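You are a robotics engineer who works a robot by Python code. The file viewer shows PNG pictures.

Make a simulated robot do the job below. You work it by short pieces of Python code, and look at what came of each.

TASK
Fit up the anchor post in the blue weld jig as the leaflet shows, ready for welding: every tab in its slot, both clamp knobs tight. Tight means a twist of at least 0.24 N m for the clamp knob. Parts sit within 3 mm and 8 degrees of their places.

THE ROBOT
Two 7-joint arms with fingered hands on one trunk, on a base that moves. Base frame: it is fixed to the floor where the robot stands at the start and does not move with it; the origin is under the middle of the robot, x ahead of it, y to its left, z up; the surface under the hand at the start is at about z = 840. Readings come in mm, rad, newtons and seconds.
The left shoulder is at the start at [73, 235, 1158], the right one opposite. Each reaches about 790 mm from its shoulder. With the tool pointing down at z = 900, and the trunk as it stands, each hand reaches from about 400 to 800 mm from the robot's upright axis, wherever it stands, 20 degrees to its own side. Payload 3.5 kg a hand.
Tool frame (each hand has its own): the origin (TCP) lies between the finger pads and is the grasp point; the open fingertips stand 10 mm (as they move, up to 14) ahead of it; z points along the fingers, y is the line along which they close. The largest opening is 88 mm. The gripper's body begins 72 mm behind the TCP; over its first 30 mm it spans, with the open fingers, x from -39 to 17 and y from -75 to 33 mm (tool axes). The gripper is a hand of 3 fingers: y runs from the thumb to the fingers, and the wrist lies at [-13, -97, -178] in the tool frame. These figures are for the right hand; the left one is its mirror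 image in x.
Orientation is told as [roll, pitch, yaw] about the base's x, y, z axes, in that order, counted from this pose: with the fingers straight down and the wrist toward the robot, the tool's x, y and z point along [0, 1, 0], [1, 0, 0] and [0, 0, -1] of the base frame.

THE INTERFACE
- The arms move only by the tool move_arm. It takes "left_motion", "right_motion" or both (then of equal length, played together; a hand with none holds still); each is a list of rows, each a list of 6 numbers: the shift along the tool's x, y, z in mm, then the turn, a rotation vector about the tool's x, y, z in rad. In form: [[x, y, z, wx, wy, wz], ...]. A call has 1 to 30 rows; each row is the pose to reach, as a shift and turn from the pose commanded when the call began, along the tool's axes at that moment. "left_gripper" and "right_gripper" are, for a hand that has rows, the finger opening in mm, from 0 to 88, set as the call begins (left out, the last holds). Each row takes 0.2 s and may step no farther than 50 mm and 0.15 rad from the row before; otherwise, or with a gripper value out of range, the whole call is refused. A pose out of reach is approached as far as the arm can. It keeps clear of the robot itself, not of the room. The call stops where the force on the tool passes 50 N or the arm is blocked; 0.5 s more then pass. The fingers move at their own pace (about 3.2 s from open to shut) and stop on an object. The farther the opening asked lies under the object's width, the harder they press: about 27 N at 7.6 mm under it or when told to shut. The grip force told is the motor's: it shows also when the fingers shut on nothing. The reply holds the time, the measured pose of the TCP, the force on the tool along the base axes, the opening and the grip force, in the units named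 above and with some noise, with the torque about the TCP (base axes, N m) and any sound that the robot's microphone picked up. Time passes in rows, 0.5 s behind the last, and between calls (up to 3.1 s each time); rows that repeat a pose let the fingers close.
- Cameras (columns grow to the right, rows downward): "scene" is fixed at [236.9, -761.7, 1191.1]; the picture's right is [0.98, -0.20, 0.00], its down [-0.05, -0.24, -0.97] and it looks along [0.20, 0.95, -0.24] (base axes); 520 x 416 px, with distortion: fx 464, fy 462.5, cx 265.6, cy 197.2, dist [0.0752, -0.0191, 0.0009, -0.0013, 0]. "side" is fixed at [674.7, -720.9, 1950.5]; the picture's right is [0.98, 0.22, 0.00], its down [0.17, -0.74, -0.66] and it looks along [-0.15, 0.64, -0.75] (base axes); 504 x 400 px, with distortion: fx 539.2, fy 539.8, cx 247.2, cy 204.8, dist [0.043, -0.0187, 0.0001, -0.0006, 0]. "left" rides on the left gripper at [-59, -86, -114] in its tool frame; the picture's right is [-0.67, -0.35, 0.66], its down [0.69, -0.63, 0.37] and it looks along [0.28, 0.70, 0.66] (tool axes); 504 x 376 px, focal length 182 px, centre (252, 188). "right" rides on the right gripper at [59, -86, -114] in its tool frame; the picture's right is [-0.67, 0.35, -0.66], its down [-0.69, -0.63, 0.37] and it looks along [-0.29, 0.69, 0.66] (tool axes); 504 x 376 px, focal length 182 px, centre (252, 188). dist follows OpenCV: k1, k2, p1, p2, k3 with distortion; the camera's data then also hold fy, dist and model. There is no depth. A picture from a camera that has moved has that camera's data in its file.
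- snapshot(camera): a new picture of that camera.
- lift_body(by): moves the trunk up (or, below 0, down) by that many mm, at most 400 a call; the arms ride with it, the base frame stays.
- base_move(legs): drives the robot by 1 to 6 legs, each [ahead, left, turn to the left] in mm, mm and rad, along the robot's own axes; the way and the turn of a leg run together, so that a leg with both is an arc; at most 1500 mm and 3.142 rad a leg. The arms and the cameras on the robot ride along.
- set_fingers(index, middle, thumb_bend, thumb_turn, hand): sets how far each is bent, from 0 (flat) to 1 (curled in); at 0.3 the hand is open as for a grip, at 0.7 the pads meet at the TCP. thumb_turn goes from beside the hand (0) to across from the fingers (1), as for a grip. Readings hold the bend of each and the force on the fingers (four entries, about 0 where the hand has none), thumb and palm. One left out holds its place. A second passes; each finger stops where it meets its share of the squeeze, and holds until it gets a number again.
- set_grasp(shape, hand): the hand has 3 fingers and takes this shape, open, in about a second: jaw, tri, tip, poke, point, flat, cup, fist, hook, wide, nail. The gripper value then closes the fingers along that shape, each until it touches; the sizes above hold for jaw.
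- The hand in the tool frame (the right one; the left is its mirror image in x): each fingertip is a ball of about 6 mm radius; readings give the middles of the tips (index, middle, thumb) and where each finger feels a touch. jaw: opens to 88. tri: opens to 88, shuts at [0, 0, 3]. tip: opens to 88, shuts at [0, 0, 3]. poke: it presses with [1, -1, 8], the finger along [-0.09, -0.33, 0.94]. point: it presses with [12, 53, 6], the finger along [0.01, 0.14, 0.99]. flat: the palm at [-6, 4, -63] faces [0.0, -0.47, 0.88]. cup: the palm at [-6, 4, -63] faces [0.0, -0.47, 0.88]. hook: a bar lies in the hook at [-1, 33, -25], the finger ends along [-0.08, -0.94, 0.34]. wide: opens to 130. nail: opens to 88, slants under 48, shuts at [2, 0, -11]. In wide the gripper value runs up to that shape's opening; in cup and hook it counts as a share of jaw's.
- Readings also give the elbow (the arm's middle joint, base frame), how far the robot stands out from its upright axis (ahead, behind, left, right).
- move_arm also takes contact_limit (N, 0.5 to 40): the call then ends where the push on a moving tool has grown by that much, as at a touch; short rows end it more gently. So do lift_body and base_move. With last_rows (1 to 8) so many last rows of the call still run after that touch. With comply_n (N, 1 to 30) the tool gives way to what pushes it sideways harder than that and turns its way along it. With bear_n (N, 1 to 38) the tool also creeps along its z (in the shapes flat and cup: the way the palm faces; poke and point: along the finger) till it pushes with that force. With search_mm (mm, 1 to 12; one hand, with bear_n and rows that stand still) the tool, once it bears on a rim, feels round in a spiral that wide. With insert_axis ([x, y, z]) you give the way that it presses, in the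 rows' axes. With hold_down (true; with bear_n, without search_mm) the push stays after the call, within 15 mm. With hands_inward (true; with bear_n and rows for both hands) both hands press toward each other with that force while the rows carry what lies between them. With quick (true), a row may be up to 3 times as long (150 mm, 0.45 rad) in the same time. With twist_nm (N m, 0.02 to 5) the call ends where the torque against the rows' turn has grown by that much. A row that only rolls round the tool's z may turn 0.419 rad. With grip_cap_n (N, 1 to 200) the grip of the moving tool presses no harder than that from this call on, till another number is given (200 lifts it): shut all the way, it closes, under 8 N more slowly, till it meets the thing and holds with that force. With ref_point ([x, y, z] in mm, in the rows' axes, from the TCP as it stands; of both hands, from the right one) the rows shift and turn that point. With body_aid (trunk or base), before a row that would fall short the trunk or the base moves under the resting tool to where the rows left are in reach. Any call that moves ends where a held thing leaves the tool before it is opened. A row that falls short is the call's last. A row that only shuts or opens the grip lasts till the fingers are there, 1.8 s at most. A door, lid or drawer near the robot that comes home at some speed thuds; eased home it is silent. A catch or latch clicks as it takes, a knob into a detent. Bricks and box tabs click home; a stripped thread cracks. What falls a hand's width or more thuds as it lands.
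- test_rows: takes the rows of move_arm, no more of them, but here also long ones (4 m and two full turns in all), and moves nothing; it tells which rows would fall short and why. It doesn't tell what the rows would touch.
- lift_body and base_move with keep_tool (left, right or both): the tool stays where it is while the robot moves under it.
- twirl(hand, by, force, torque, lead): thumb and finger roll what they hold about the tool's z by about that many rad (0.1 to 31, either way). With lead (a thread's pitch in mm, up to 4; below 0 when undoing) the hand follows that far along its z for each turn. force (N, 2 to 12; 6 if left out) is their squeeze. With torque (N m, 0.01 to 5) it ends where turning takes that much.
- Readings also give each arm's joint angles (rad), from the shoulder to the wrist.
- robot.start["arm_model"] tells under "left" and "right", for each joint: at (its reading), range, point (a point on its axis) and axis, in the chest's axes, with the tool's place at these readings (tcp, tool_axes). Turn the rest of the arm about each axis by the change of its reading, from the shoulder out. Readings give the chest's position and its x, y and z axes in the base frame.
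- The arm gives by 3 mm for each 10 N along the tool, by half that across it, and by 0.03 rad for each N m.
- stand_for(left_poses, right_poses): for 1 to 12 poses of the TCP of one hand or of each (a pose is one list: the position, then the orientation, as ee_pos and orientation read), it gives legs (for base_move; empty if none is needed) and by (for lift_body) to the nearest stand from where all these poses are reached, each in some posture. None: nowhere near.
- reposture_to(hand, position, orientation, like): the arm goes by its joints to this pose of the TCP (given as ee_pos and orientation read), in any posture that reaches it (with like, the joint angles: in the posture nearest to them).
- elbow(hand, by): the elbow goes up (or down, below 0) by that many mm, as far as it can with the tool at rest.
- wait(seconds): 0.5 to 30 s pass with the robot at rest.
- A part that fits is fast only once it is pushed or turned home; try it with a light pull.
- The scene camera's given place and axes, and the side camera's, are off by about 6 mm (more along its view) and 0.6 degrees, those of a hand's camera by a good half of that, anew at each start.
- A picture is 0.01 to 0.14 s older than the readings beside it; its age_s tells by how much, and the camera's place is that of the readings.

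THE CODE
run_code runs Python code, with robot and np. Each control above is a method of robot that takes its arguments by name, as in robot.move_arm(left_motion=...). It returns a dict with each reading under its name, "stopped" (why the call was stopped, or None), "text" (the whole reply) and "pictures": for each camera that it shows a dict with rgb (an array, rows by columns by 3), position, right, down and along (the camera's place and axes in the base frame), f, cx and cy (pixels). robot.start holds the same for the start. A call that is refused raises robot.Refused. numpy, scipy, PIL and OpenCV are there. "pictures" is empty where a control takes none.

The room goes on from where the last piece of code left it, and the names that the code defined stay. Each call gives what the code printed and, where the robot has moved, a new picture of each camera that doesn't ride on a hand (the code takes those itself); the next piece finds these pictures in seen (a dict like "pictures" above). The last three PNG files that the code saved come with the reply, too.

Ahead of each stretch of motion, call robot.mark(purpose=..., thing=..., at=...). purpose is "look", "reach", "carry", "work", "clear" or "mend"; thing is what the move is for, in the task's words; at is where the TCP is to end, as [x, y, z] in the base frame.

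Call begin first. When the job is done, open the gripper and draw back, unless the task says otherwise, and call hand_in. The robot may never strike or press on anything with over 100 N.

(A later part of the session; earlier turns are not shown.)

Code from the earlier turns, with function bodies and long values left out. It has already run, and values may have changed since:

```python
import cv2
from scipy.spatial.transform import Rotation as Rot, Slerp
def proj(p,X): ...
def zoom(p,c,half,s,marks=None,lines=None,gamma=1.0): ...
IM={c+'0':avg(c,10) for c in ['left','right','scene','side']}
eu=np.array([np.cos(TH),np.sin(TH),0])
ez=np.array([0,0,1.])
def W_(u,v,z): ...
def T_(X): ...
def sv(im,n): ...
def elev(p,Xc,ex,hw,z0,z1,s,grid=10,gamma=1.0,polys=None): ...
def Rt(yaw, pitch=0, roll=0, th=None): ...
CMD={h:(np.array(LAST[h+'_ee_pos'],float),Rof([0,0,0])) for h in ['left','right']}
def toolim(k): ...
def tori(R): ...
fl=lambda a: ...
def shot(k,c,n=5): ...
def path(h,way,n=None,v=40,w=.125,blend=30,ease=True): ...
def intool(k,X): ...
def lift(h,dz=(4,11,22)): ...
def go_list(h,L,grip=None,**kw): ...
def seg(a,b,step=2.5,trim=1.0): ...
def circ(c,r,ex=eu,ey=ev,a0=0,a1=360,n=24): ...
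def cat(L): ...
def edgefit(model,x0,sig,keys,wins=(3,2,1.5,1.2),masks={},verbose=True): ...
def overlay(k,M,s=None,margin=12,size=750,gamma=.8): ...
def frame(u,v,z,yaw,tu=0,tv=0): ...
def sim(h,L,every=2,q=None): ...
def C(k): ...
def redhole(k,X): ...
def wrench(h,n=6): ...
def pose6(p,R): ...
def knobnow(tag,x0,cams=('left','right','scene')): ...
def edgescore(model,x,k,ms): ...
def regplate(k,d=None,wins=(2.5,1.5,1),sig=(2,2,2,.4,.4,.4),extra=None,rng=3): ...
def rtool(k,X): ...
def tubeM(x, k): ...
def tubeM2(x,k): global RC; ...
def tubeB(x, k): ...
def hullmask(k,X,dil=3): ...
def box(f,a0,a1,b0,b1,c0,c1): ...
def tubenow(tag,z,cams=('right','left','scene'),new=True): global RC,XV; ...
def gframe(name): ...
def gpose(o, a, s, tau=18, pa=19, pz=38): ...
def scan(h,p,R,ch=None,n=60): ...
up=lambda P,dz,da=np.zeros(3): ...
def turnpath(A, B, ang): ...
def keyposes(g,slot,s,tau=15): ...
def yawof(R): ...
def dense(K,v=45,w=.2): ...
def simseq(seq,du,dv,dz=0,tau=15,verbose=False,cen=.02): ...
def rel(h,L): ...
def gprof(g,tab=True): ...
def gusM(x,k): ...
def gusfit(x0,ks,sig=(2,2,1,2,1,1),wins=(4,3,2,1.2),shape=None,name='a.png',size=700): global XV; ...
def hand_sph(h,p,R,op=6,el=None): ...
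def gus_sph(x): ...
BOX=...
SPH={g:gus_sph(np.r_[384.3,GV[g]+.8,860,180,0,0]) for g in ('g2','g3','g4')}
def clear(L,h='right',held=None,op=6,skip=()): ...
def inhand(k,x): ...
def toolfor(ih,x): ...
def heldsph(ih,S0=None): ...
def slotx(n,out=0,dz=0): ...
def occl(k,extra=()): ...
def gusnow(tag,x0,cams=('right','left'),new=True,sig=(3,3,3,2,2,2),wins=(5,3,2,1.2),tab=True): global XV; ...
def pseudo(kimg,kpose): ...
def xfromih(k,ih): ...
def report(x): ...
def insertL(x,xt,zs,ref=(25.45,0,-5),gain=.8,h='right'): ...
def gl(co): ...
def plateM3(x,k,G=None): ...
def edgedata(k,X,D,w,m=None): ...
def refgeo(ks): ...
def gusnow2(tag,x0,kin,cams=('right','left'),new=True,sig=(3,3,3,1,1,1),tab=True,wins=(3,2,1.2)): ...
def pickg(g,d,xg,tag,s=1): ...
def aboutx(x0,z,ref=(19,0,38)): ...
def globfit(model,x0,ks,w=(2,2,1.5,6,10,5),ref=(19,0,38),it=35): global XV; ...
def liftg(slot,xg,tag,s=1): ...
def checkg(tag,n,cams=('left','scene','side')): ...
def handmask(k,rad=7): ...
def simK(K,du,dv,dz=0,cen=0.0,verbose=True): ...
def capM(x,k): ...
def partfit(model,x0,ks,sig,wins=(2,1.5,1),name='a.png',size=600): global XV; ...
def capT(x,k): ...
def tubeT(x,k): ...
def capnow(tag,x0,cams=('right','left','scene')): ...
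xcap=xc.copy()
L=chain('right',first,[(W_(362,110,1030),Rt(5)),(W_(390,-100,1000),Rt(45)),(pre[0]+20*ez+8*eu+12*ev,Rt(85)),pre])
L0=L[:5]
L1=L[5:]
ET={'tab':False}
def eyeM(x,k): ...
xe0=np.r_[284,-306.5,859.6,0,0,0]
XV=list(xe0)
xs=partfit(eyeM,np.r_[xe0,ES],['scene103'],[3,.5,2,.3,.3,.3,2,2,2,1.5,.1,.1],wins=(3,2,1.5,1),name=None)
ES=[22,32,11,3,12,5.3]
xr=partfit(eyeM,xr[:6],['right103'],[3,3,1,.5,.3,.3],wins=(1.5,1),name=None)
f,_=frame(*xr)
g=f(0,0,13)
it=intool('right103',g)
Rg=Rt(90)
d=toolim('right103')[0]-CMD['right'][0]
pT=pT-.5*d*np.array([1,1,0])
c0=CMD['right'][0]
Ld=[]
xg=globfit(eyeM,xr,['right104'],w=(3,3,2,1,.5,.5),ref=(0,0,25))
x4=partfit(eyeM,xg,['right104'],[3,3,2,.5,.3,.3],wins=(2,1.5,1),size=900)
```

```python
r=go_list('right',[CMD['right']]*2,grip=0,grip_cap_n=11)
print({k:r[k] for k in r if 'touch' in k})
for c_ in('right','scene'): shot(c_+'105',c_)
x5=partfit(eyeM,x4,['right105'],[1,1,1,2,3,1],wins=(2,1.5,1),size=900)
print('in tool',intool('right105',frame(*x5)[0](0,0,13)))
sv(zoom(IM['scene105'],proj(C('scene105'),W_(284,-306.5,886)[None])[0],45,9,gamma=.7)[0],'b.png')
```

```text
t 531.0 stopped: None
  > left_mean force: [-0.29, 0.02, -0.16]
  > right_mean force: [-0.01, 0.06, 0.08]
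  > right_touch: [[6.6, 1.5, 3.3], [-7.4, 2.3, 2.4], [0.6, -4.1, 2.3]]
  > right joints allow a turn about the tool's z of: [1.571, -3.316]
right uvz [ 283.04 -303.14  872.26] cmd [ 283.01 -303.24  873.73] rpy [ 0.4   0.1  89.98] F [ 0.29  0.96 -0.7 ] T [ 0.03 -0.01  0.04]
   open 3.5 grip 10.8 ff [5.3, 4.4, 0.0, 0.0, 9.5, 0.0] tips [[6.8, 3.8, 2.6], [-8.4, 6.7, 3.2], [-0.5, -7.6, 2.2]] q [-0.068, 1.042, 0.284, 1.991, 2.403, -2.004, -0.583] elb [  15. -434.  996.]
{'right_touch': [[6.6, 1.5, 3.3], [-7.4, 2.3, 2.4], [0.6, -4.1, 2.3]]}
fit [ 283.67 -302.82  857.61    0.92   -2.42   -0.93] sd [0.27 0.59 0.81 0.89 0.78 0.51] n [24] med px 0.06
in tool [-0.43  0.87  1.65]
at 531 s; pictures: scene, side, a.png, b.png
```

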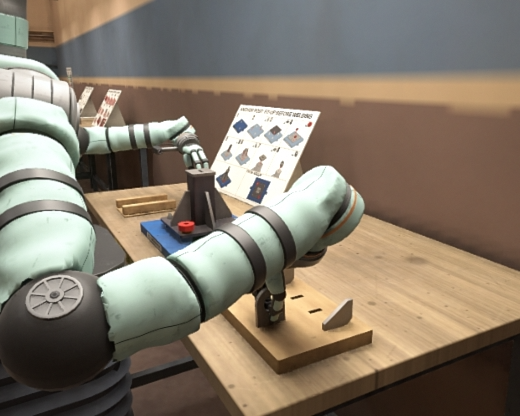

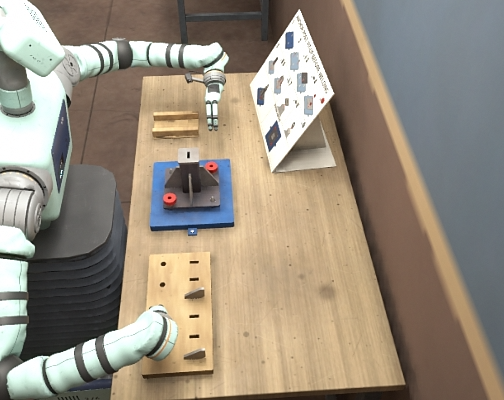

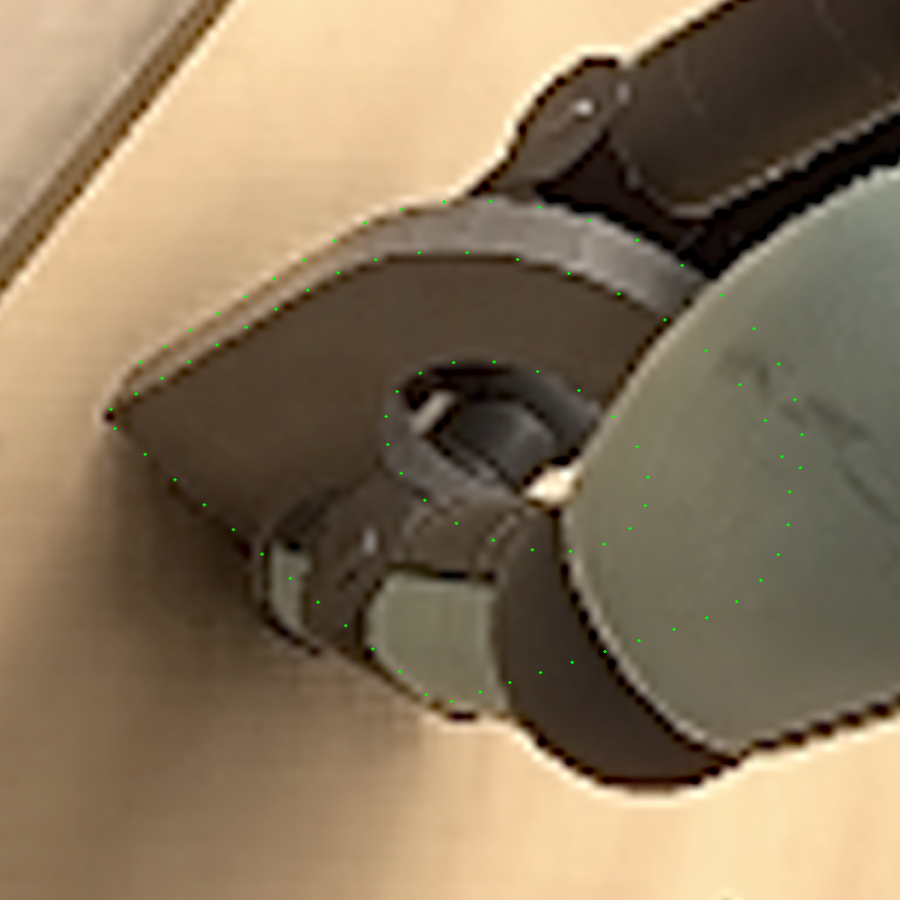

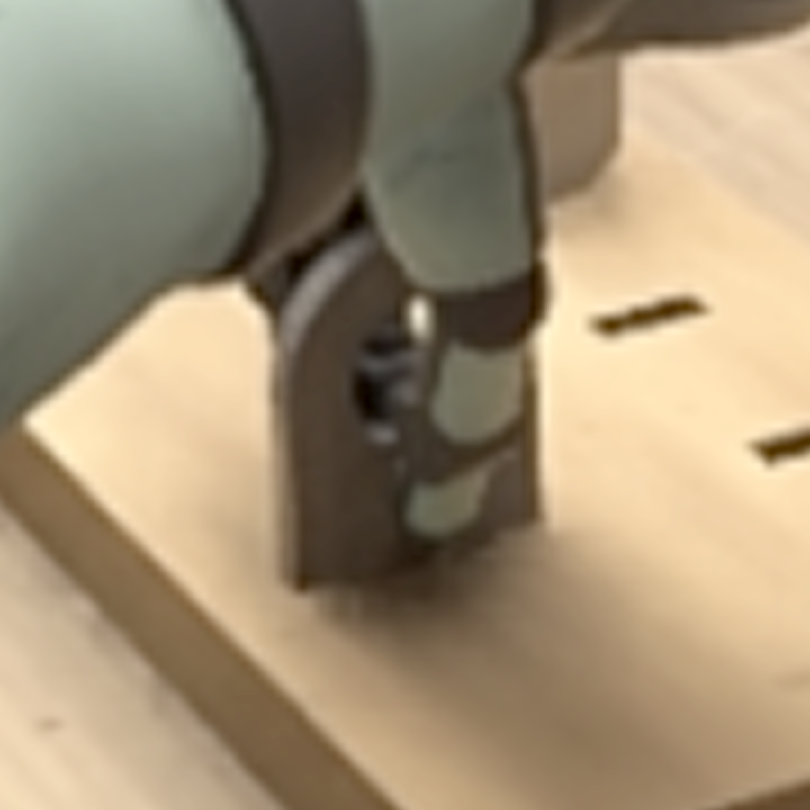

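```python
robot.mark(purpose='carry',thing='eye',at=fl(W_(355,134.7,1009)))
r=go_list('right',lift('right',(2,5,9,16,28,42)))
print({k:r[k] for k in r if 'touch' in k})
for c_ in('right','scene'): shot(c_+'106',c_)
ET['tab']=True
x0=xfromih('right106',inhand('right105',x5))
xg=globfit(eyeM,x0,['right106'],w=(1.5,1.5,1.5,8,4,8),ref=(0,0,13))
x6=partfit(eyeM,xg,['right106'],[1,1,1,2,3,1],wins=(2,1.5,1),size=900)
print('in tool',intool('right106',frame(*x6)[0](0,0,13)))
sv(zoom(IM['scene106'],proj(C('scene106'),W_(284,-306.5,920)[None])[0],45,9,gamma=.7)[0],'b.png')
sv(elev(C('scene106'),W_(284,-309.5,0),eu,35,885,965,10,gamma=.7),'c.png')
```

```text
t 532.8 stopped: None
  > right_touch: [[8.1, 1.0, 3.2], [-7.4, 1.9, 3.3], [1.4, -5.6, 1.9]]
  > right joints allow a turn about the tool's z of: [1.396, -3.142]
right uvz [ 283.12 -302.18  916.43] cmd [ 283.01 -303.24  915.73] rpy [ 0.39  0.06 89.87] F [-0.41  0.02 -1.  ] T [ 0.05 -0.01  0.02]
   open 3.0 grip 11.2 ff [5.4, 4.4, 0.0, 0.0, 9.8, 0.0] tips [[8.2, 5.1, 3.6], [-7.0, 5.3, 2.7], [0.2, -9.6, 1.8]] q [-0.063, 1.145, 0.344, 2.023, 2.522, -2.005, -0.513] elb [  21. -447. 1024.]
{'right_touch': [[8.1, 1.0, 3.2], [-7.4, 1.9, 3.3], [1.4, -5.6, 1.9]]}
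fit [ 283.48 -302.39  901.37    0.75   -2.87   -0.71] sd [0.27 0.58 0.8  0.9  0.74 0.5 ] n [28] med px 0.11
in tool [-0.21  0.45  2.08]
at 533 s; pictures: scene, side, a.png, b.png, c.png
```

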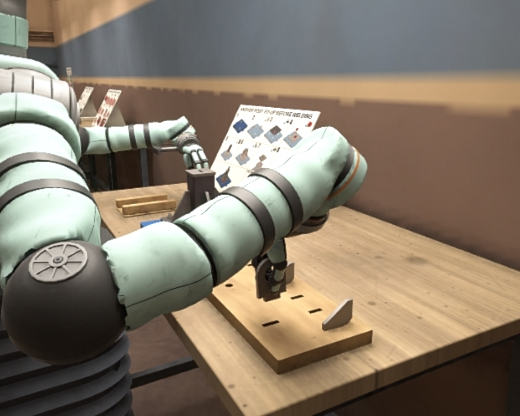

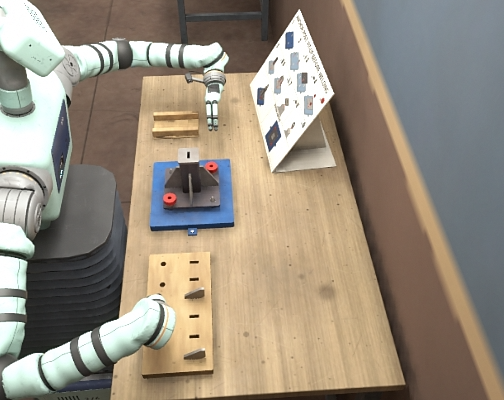

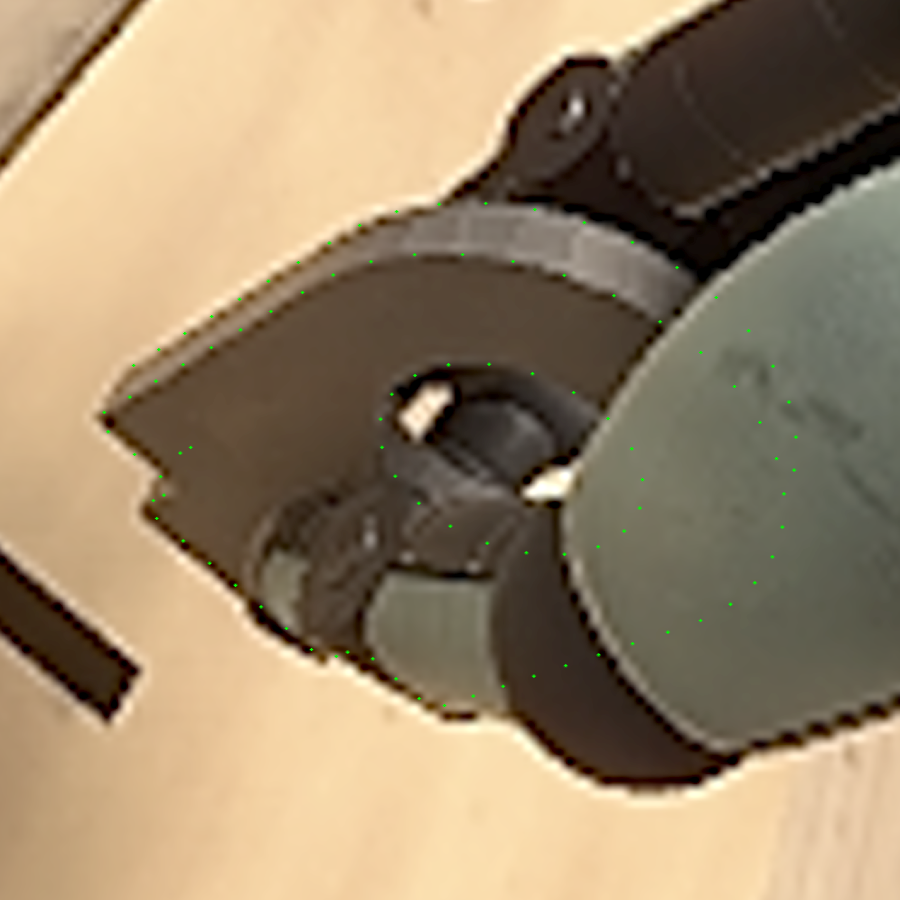

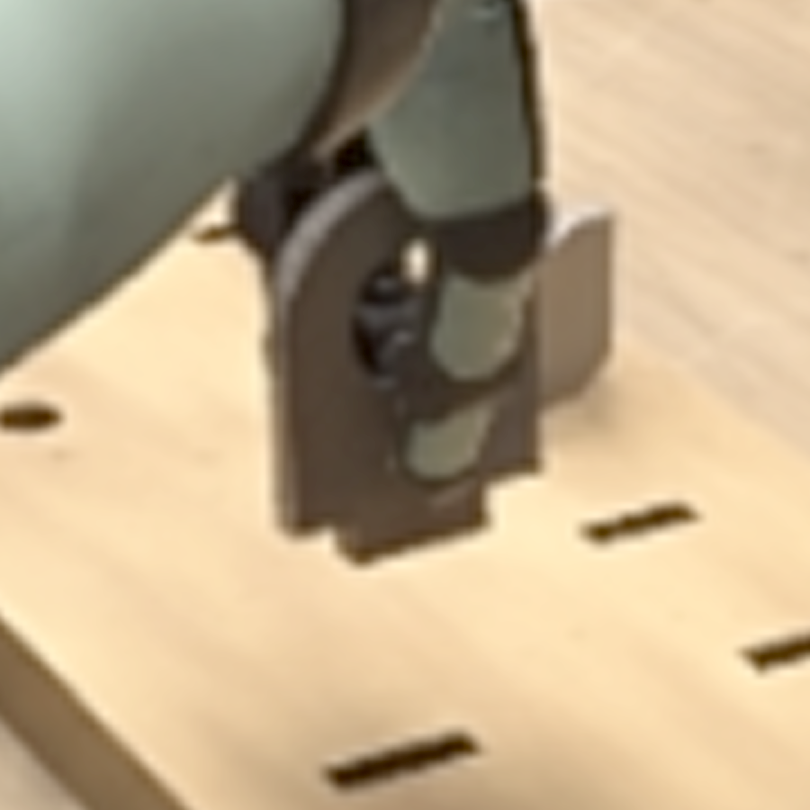

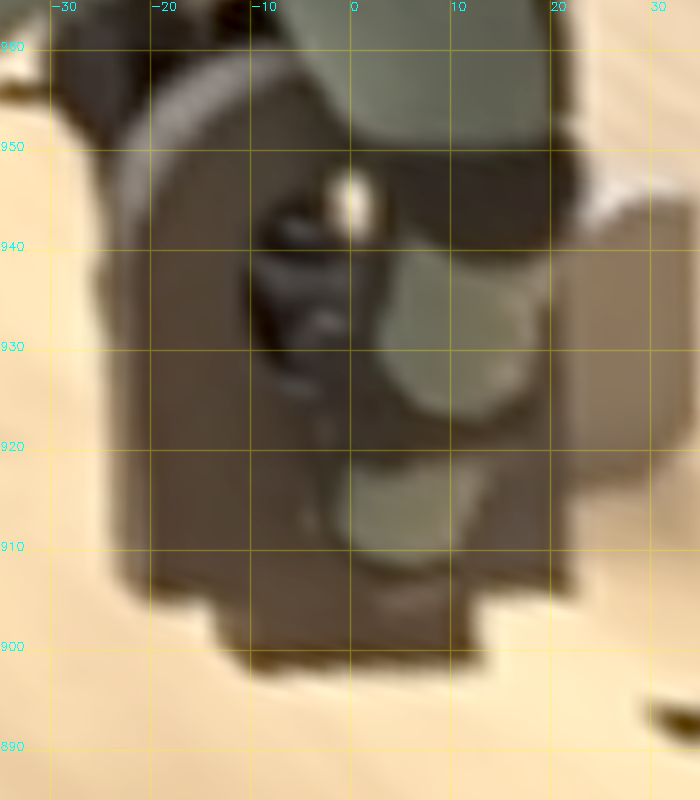

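```python
ES=[22,32,11,3,12,7.6]
x6=partfit(eyeM,np.r_[x6[:6],ES],['right106'],[1.5,1.5,1.5,3,4,2,.05,.05,.05,.05,.5,.5],wins=(2,1.5,1),size=900)
print('in tool',intool('right106',frame(*x6[:6])[0](0,0,13)))
ihE=inhand('right106',x6); print(ihE)
shot('left106','left'); shot('side106','side')
for k in('left106','side106'):
    regplate(k,extra=occl(k),**({'wins':(2,1.2,1),'sig':(.5,.5,.5,.1,.1,.1)} if k[0]=='s' else {'sig':(2,2,2,.25,.25,.25)}))
print('xcap',xcap)
xc2=partfit(capM,np.array(xcap[:6]),['left106','side106'],[1,1,1,1,1,1],name='b.png')
xE=np.r_[xcap[0],xcap[1],xcap[2],xcap[3]-90,0,0]
pE,RE=toolfor(ihE,xE); print(T_(pE),tori(RE))
```

```text
fit [ 283.56 -302.05  901.56    1.46   -2.34   -1.18   22.     32.     11.      3.     11.97    7.39] sd [0.36 0.82 1.18 1.04 0.88 0.56 0.05 0.05 0.05 0.05 0.29 0.4 ] n [28] med px 0.08
in tool [-0.19  0.66  1.88]
(array([-0.55,  0.15, 14.86]), array([[-1.  ,  0.03,  0.03],
       [ 0.03,  1.  ,  0.04],
       [-0.03,  0.04, -1.  ]]))
fit [355.25 133.35 878.97  -0.16   0.2    0.08] sd [0.17 0.36 0.14 0.09 0.11 0.08] n [79] med px 0.09
fit [356.36 134.72 877.77  -0.17  -0.05   0.02] sd [0.14 0.34 0.37 0.07 0.08 0.09] n [94] med px 0.1
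xcap [355.01 134.74 994.26  -0.28  -0.41  -0.25]
fit [355.38 134.56 993.68   0.25   0.52  -0.29] sd [0.13 0.32 0.22 0.5  0.43 0.33] n [28, 90] med px 0.14
[ 354.27  134.9  1009.11] [ 1.58 -2.28 -1.89]
at 533 s; pictures: a.png, b.png
```

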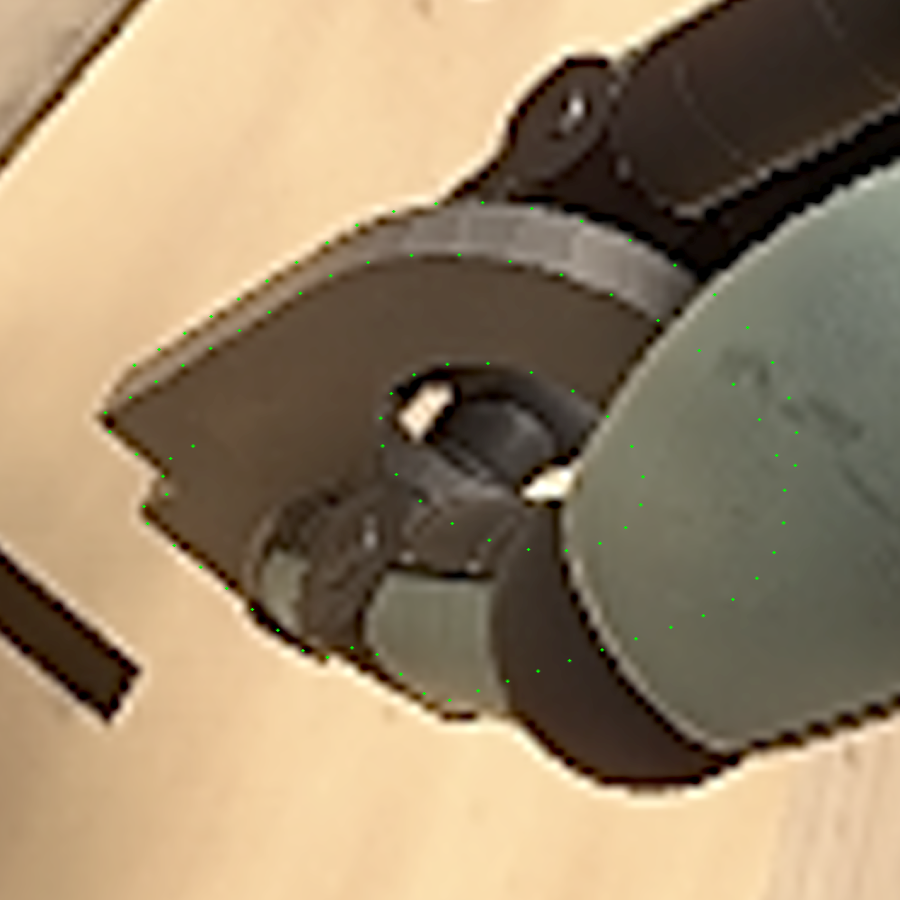

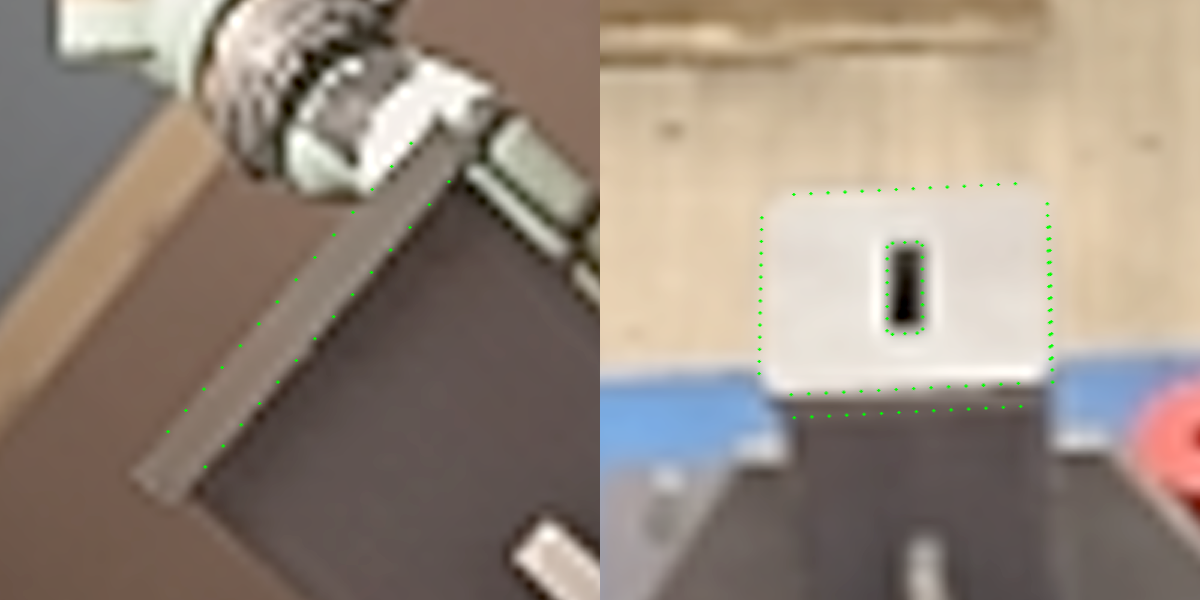

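```python
ES=[22,32,11,3,12,7.5]
held=np.array([np.r_[ihE[0]+ihE[1]@np.array([a,0,b]),4] for a,b in[(-19,3),(19,3),(-9,-4),(9,-4),(0,-4),(-19,30),(19,30)]])
Rh=Slerp([0,1],Rot.from_matrix([Rt(0),RE]))(.8).as_matrix()
hov=pE+14.5*ez
way=[(W_(296,-282,958),Rt(86)),(W_(385,-100,1008),Rt(45)),(W_(362,80,1048),Rt(9)),(pE+36*ez,Rh),(hov,Rh)]
Lc=path('right',way,v=34,w=.11,blend=35)
clear(Lc,held=held,op=4); q=sim('right',Lc,every=3)
print([T_(p).round() for p,_ in Lc[-7:]])
print(robot.test_rows(right_motion=rel('right',Lc))['text'][:300])
```

```text
rows 18 margin 0.14 j2 1.25 q [ 1.87  0.46 -1.31  2.05  1.87 -2.18  2.75] {('hand', 'eye'): (0, 0), ('held', 'eye'): (0, 0), ('held', 'tube'): (7, 17), ('hand', 'tube'): (19, 17)}
0 [-0.04  1.16  0.34  2.03  2.52 -1.99 -0.49] 0.000 [  26. -451. 1028.]
3 [ 0.14  1.23  0.24  2.16  2.37 -1.76 -0.16] 0.000 [  66. -455. 1046.]
6 [ 0.53  1.25 -0.12  2.29  2.01 -1.55  0.41] 0.000 [ 138. -443. 1067.]
9 [ 1.02  1.12 -0.56  2.35  1.73 -1.69  1.18] 0.000 [ 232. -394. 1094.]
12 [ 1.49  0.85 -0.96  2.32  1.75 -2.03  2.04] 0.000 [ 315. -296. 1155.]
15 [ 1.87  0.52 -1.25  2.08  1.91 -2.18  2.67] 0.000 [ 338. -169. 1229.]
17 [ 1.87  0.46 -1.31  2.05  1.87 -2.18  2.75] 0.000 [ 339. -151. 1220.]
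[array([ 373.,   -4., 1029.]), array([ 369.,   28., 1036.]), array([ 365.,   59., 1043.]), array([ 360.,   91., 1047.]), array([ 356.,  123., 1046.]), array([ 354.,  135., 1035.]), array([ 354.,  135., 1024.])]
every row is in reach
right fingertips at the last pose, as now bent (base frame): [[302.0, 242.0, 1021.0], [306.0, 227.0, 1021.0], [291.0, 230.0, 1022.0]]
at 533 s; pictures: scene, side
```

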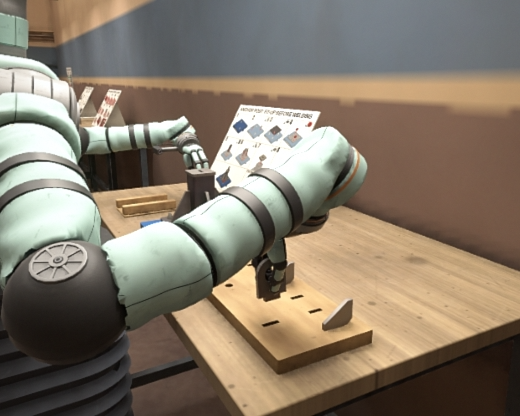

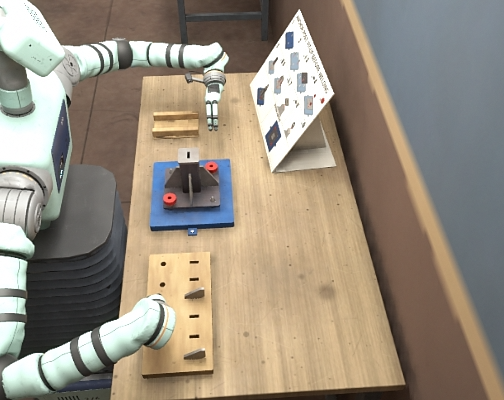

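```python
BOX.pop('eye',None)
Lc=path('right',way,n=22,v=34,w=.11,blend=35)
robot.mark(purpose='carry',thing='eye',at=fl(pE))
r=go_list('right',Lc)
print(r['right_touch'])
def allshots(tag,cams=('right','left','scene','side')):
    for c_ in cams:
        k=c_+tag; shot(k,c_); regplate(k,extra=occl(k),**({'wins':(2,1.2,1),'sig':(.5,.5,.5,.1,.1,.1)} if k[0]=='s' else {'sig':(2,2,2,.25,.25,.25)}))
allshots('107')
ks=['right107','left107','scene107','side107']
sv(np.hstack([zoom(IM[k],proj(C(k),W_(355,134.7,1012)[None])[0],h_,450/h_,gamma=.7)[0] for k,h_ in zip(ks[:2],(50,45))]),'a.png')
sv(np.hstack([zoom(IM[k],proj(C(k),W_(355,134.7,1012)[None])[0],h_,450/h_,gamma=.7)[0] for k,h_ in zip(ks[2:],(30,30))]),'b.png')
```

```text
t 538.3 stopped: None
  > right_touch: [[7.1, 1.2, 2.3], [-8.2, 0.6, 3.2], [1.0, -4.5, 1.8]]
  > right joints allow a turn about the tool's z of: [0.698, -2.967]
right uvz [ 354.16  134.61 1022.8 ] cmd [ 354.27  134.9  1023.61] rpy [ 1.31 -1.9  -1.45] F [-0.82 -1.32 -1.3 ] T [ 0.    0.   -0.01]
   open 3.2 grip 10.6 ff [5.9, 4.1, 0.0, 0.1, 9.9, 0.0] tips [[6.7, 4.8, 2.8], [-7.0, 5.3, 2.7], [1.0, -8.9, 1.7]] q [1.869, 0.464, -1.306, 2.072, 1.88, -2.185, 2.775] elb [ 339. -153. 1222.]
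[[7.1, 1.2, 2.3], [-8.2, 0.6, 3.2], [1.0, -4.5, 1.8]]
fit [356.59 136.   877.3   -0.21  -0.     0.08] sd [0.05 0.08 0.15 0.05 0.1  0.09] n [96] med px 0.09
fit [354.24 134.45 879.21  -0.17   0.19   0.01] sd [0.2  0.45 0.16 0.1  0.13 0.08] n [79] med px 0.09
fit [356.06 134.43 877.61  -0.06  -0.05   0.09] sd [0.23 0.45 0.19 0.09 0.07 0.06] n [82] med px 0.1
fit [356.17 134.63 877.92  -0.1   -0.04   0.04] sd [0.16 0.34 0.38 0.08 0.08 0.09] n [76] med px 0.1
at 538 s; pictures: scene, side, a.png, b.png
```

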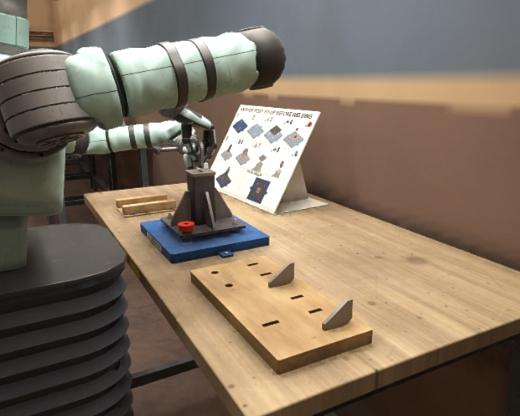

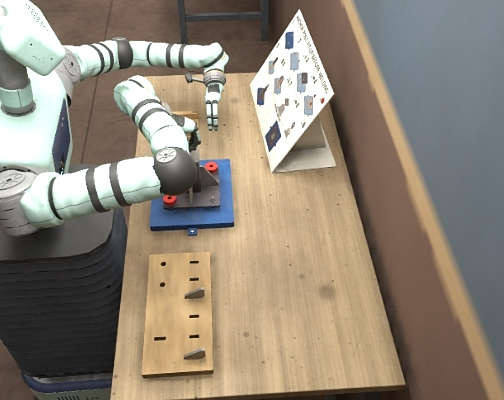

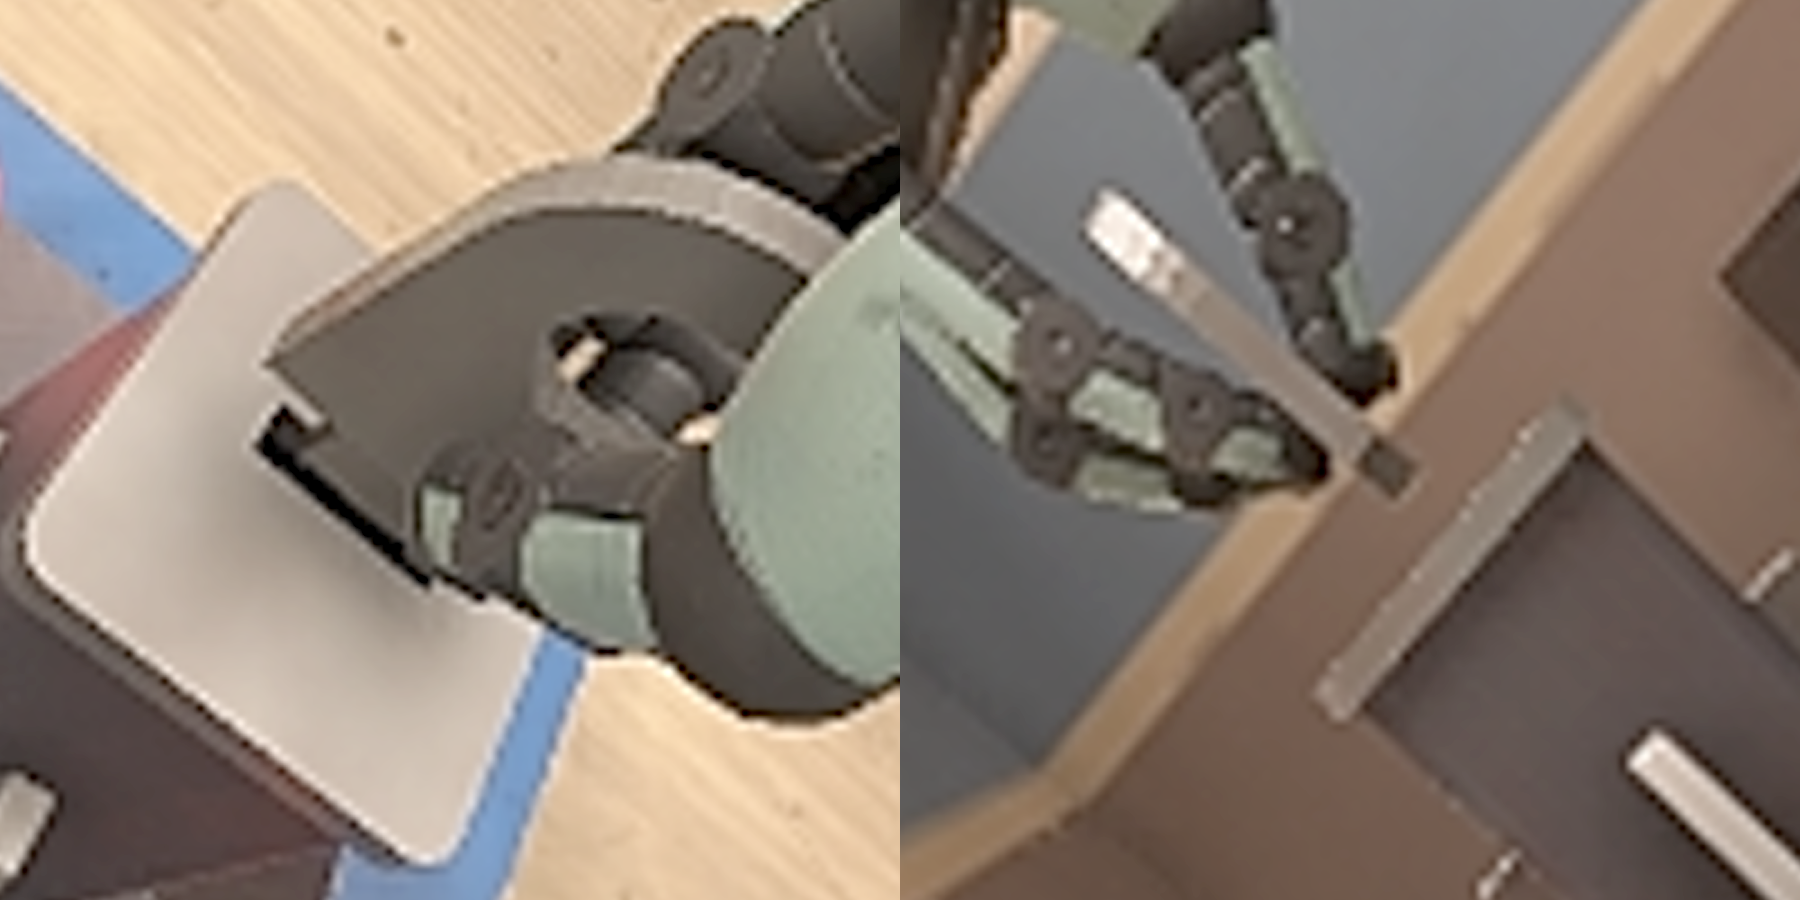

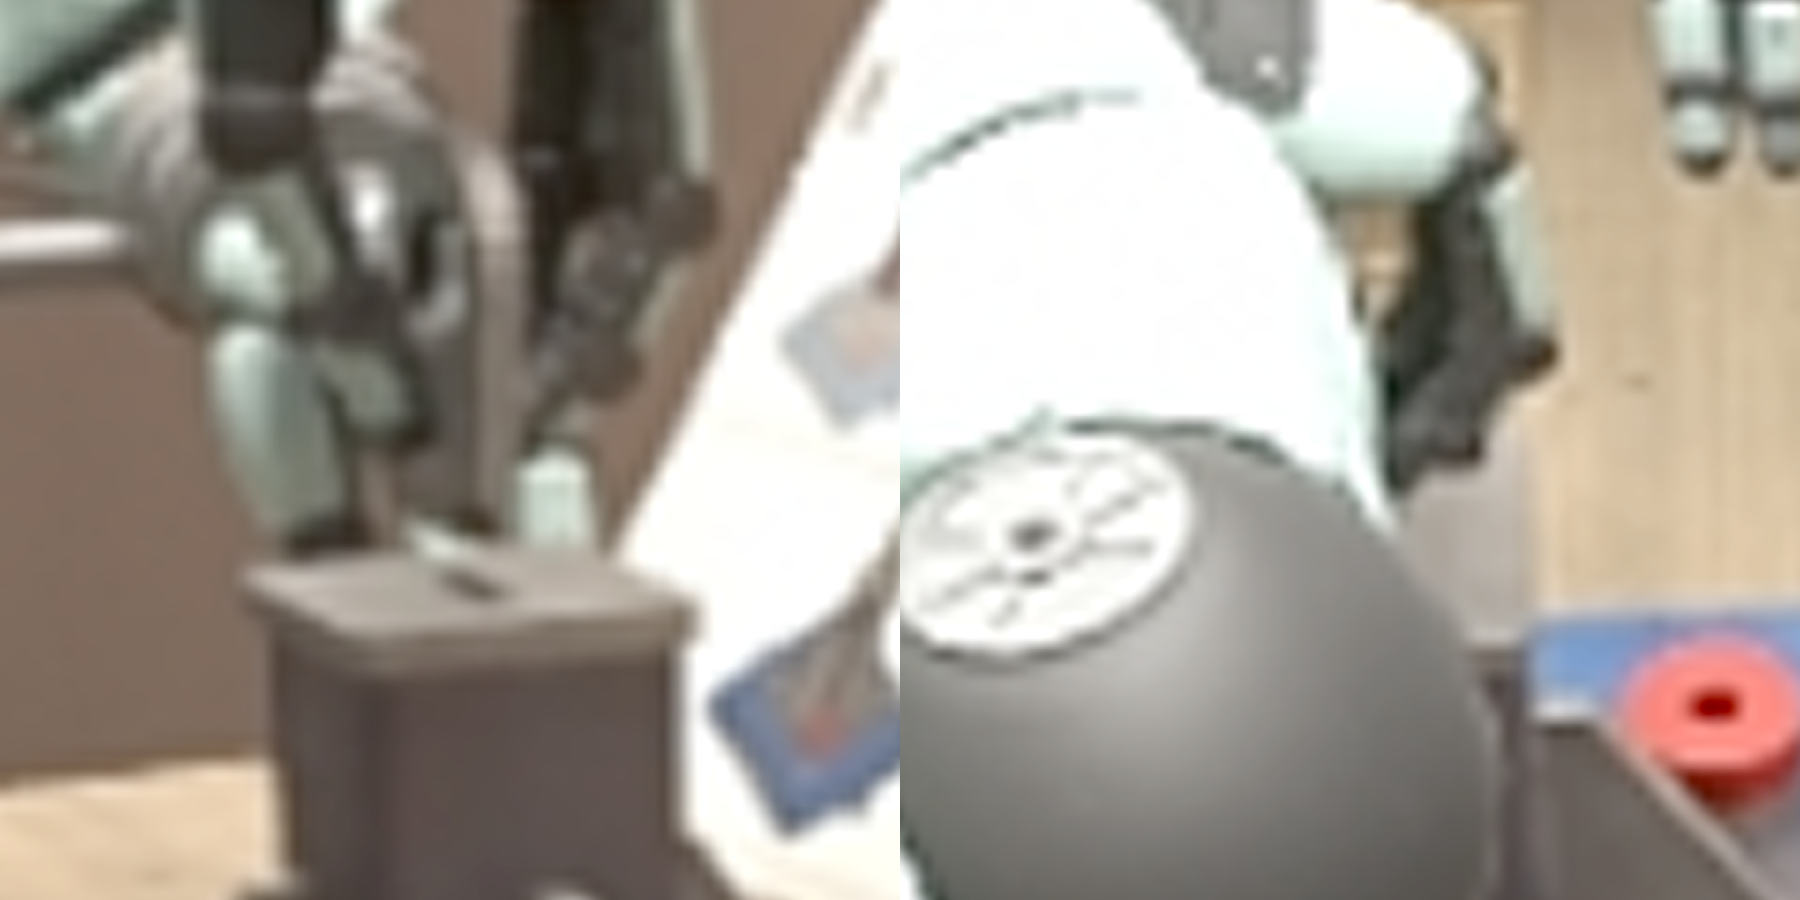

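```python
def eyehull(k,x,pad=2):
    f,_=frame(*x[:6]); P_=[f(a,s,b) for s in(-3,3) for a,b in [(-22,0),(22,0)]+[(22*np.cos(t),32+22*np.sin(t)) for t in np.linspace(0,np.pi,9)]]
    P2=[f(a,s,b) for s in(-3,3) for a in(-12,12) for b in(0,-7.5)]
    return hullmask(k,np.array(P_),pad)|hullmask(k,np.array(P2),pad)
def eyenow(tag,x0=None,sig=(2,2,2,2,2,2)):
    global XV
    kr,kl,ksn='right'+tag,'left'+tag,'scene'+tag
    if x0 is None: x0=xfromih(kr,ihE); print('from hold',x0)
    x=partfit(eyeM,x0,[kr,kl],list(sig),wins=(2,1.5,1),size=900)
    XV=list(xcap[:6]); xc=edgefit(capM,np.array(xcap[:6]),[1,1,.5,.6,.3,.3],[kr,kl],wins=(2,1.5,1),masks={k:handmask(k)|eyehull(k,x,5) for k in(kr,kl)})
    sv(np.hstack([overlay(k,capM(xc,k),size=800,gamma=.7) for k in(kr,kl)]),'b.png')
    f,Re=frame(*x); fc,Rc=frame(*xc)
    print('tab end - slot (u,v,z)',(f(0,0,-7.5)-fc(0,0))@Rc,'yaw diff %.2f'%(x[3]+90-xc[3]),'tilts',x[4:6])
    sv(elev(C(kl),W_(xc[0],xc[1]+12,0),-eu,38,975,1075,9),'c.png')
    return x,xc
x7,xc7=eyenow('107')
print(T_(C('left107')['position']))
```

```text
from hold [ 353.82  132.75 1008.54  -89.64   -0.25    0.31]
fit [ 352.72  133.27 1006.89  -90.47    0.62    2.94] sd [0.1  0.13 0.22 0.21 0.31 0.18] n [28, 62] med px 0.09
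fit [355.5  134.6  994.21  -0.22  -0.43  -0.1 ] sd [0.08 0.07 0.13 0.18 0.22 0.21] n [55, 27] med px 0.09
tab end - slot (u,v,z) [-3.15 -1.3   5.18] yaw diff -0.25 tilts [0.62 2.94]
[358.11 439.79 991.07]
at 538 s; pictures: a.png, b.png, c.png
```

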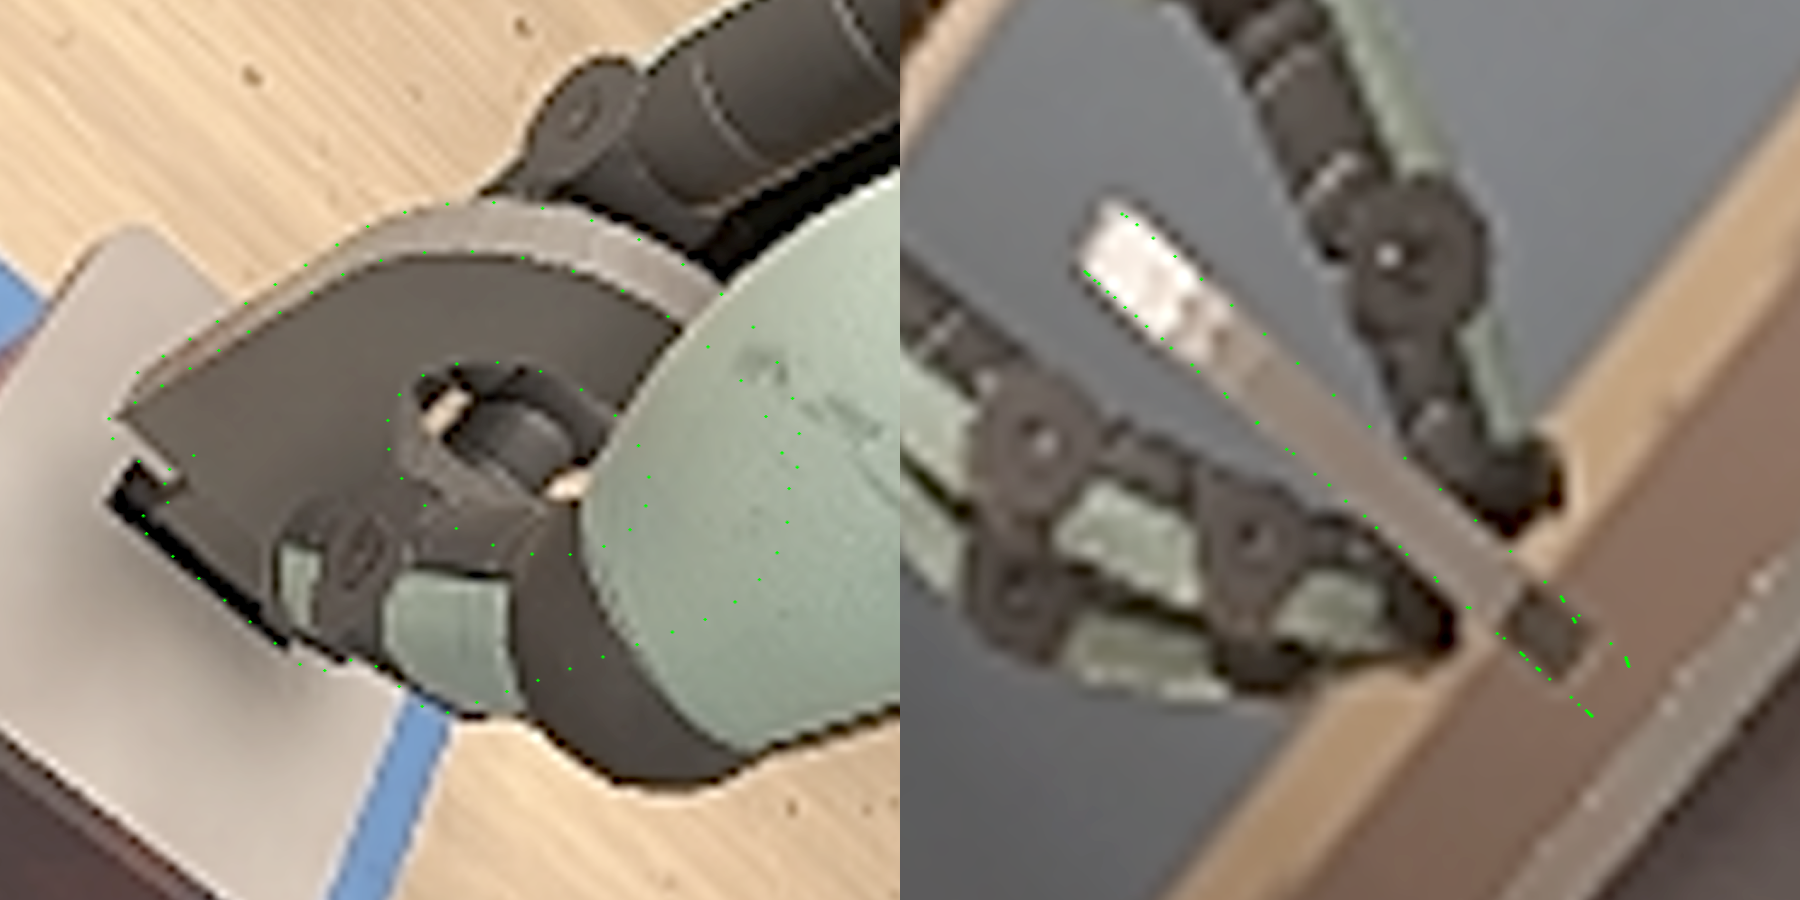

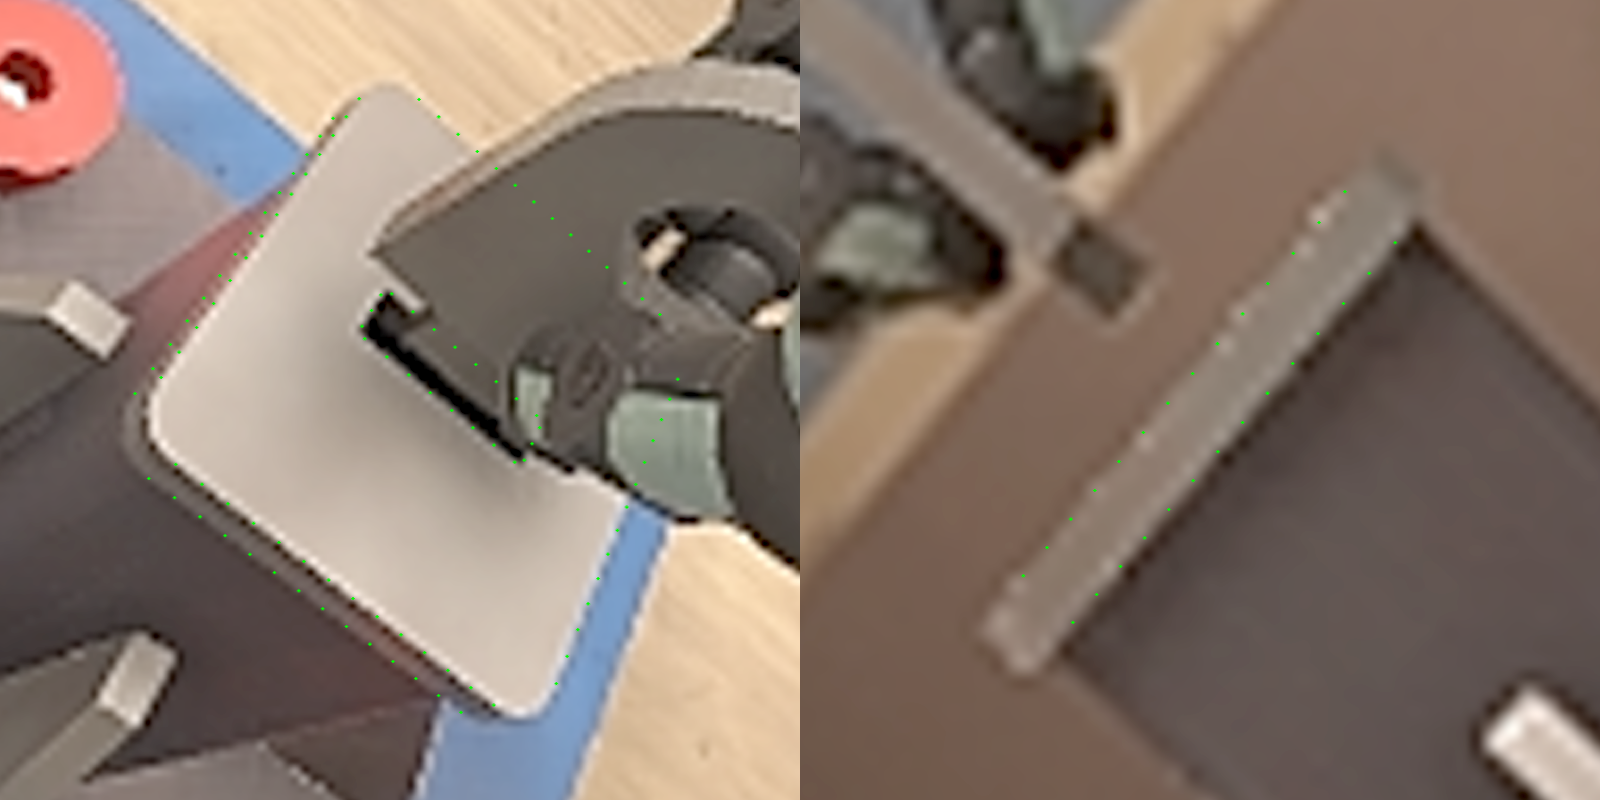

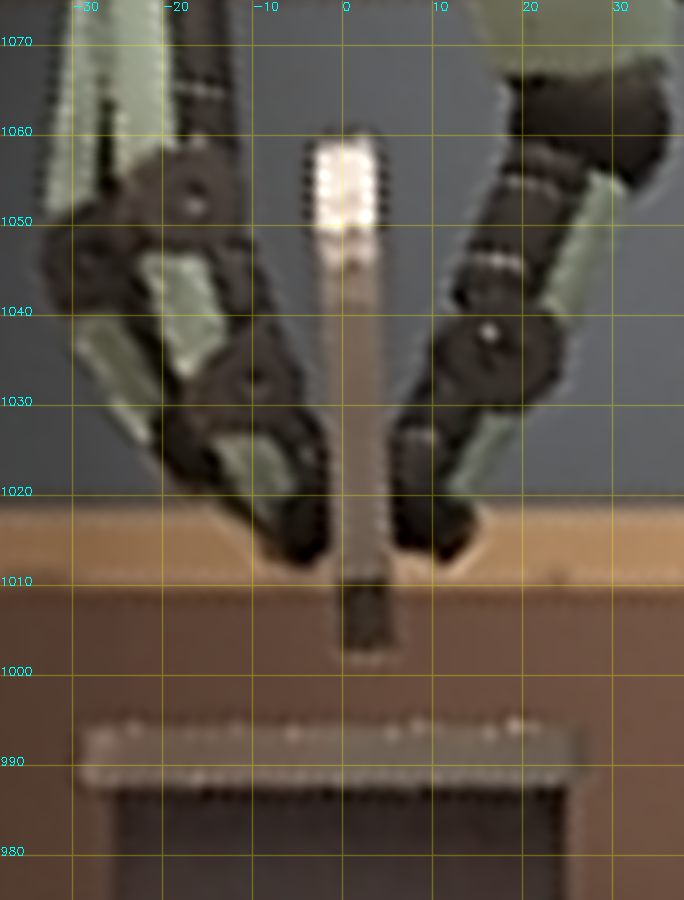

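```python
_eyeM=eyeM
def eyeM(x,k):
    P_,D_=_eyeM(x,k)
    if k[0]=='l':
        f,R=frame(*x[:6]); w,h,rh,t,tw,td=x[6:] if len(x)>6 else ES; L_=[]
        for s in(-1,1):
            L_.append(seg(f(-w,s*t,0),f(-w,s*t,h),10,1.5))
            L_.append(circ(f(0,s*t,h),w,R[:,0],R[:,2],125,175,5))
            if ET['tab']: L_.append(seg(f(-tw,s*t,0),f(-tw,s*t,-td),3,1.8))
        L_.append(seg(f(-w,-t,0),f(-w,t,0),4,1.5))
        if ET['tab']: L_.append(seg(f(-tw,-t,-td),f(-tw,t,-td),4,1.5))
        L_.append(seg(f(-w*.21,-t,h+w*.977),f(-w*.21,t,h+w*.977),4,1.5))
        return cat(L_)
    return P_,D_
a_=IM['right106']['rgb'].astype(float);b_=IM['right107']['rgb'].astype(float)
c_=proj(C('right106'),frame(*x6[:6])[0](0,0,20)[None])[0]
z1=zoom(IM['right106'],c_,40,11,gamma=.6)[0];z2=zoom(IM['right107'],c_,40,11,gamma=.6)[0]
sv(np.hstack([z1,z2]),'b.png')
kp=pseudo('right106','right107')
x0=xfromih('right107',ihE)
x7=partfit(eyeM,np.r_[x0+[-.8,.6,1,0,0,2],ES],[kp,'left107'],[2,2,2,2,2,2,.05,.2,.05,.05,.2,.3],wins=(1.5,1.2,1),size=900)
f,Re=frame(*x7[:6]); fc,Rc=frame(*xc7); print('tab end - slot',(f(0,0,-7.5)-fc(0,0))@Rc,x7[3:6])
x7b=partfit(eyeM,x7[:6],['right107','left107'],[2,2,2,2,2,2],wins=(1,.8),size=900,name='c.png')
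f,Re=frame(*x7b[:6]); print('tab end - slot',(f(0,0,-7.5)-fc(0,0))@Rc,x7b[3:6])
```

```text
fit [ 352.9   133.02 1009.6   -90.63    1.04    2.71   22.     31.91   11.      3.04   12.01    7.17] sd [0.25 0.14 0.21 0.76 0.36 0.24 0.05 0.2  0.05 0.04 0.17 0.21] n [27, 42] med px 0.11
tab end - slot [-2.94 -1.52  7.89] [-90.63   1.04   2.71]
fit [ 352.78  133.26 1009.81  -90.99    0.88    2.72] sd [0.25 0.12 0.19 0.75 0.32 0.24] n [26, 41] med px 0.09
tab end - slot [-3.06 -1.3   8.1 ] [-90.99   0.88   2.72]
at 538 s; pictures: b.png, a.png, c.png
```

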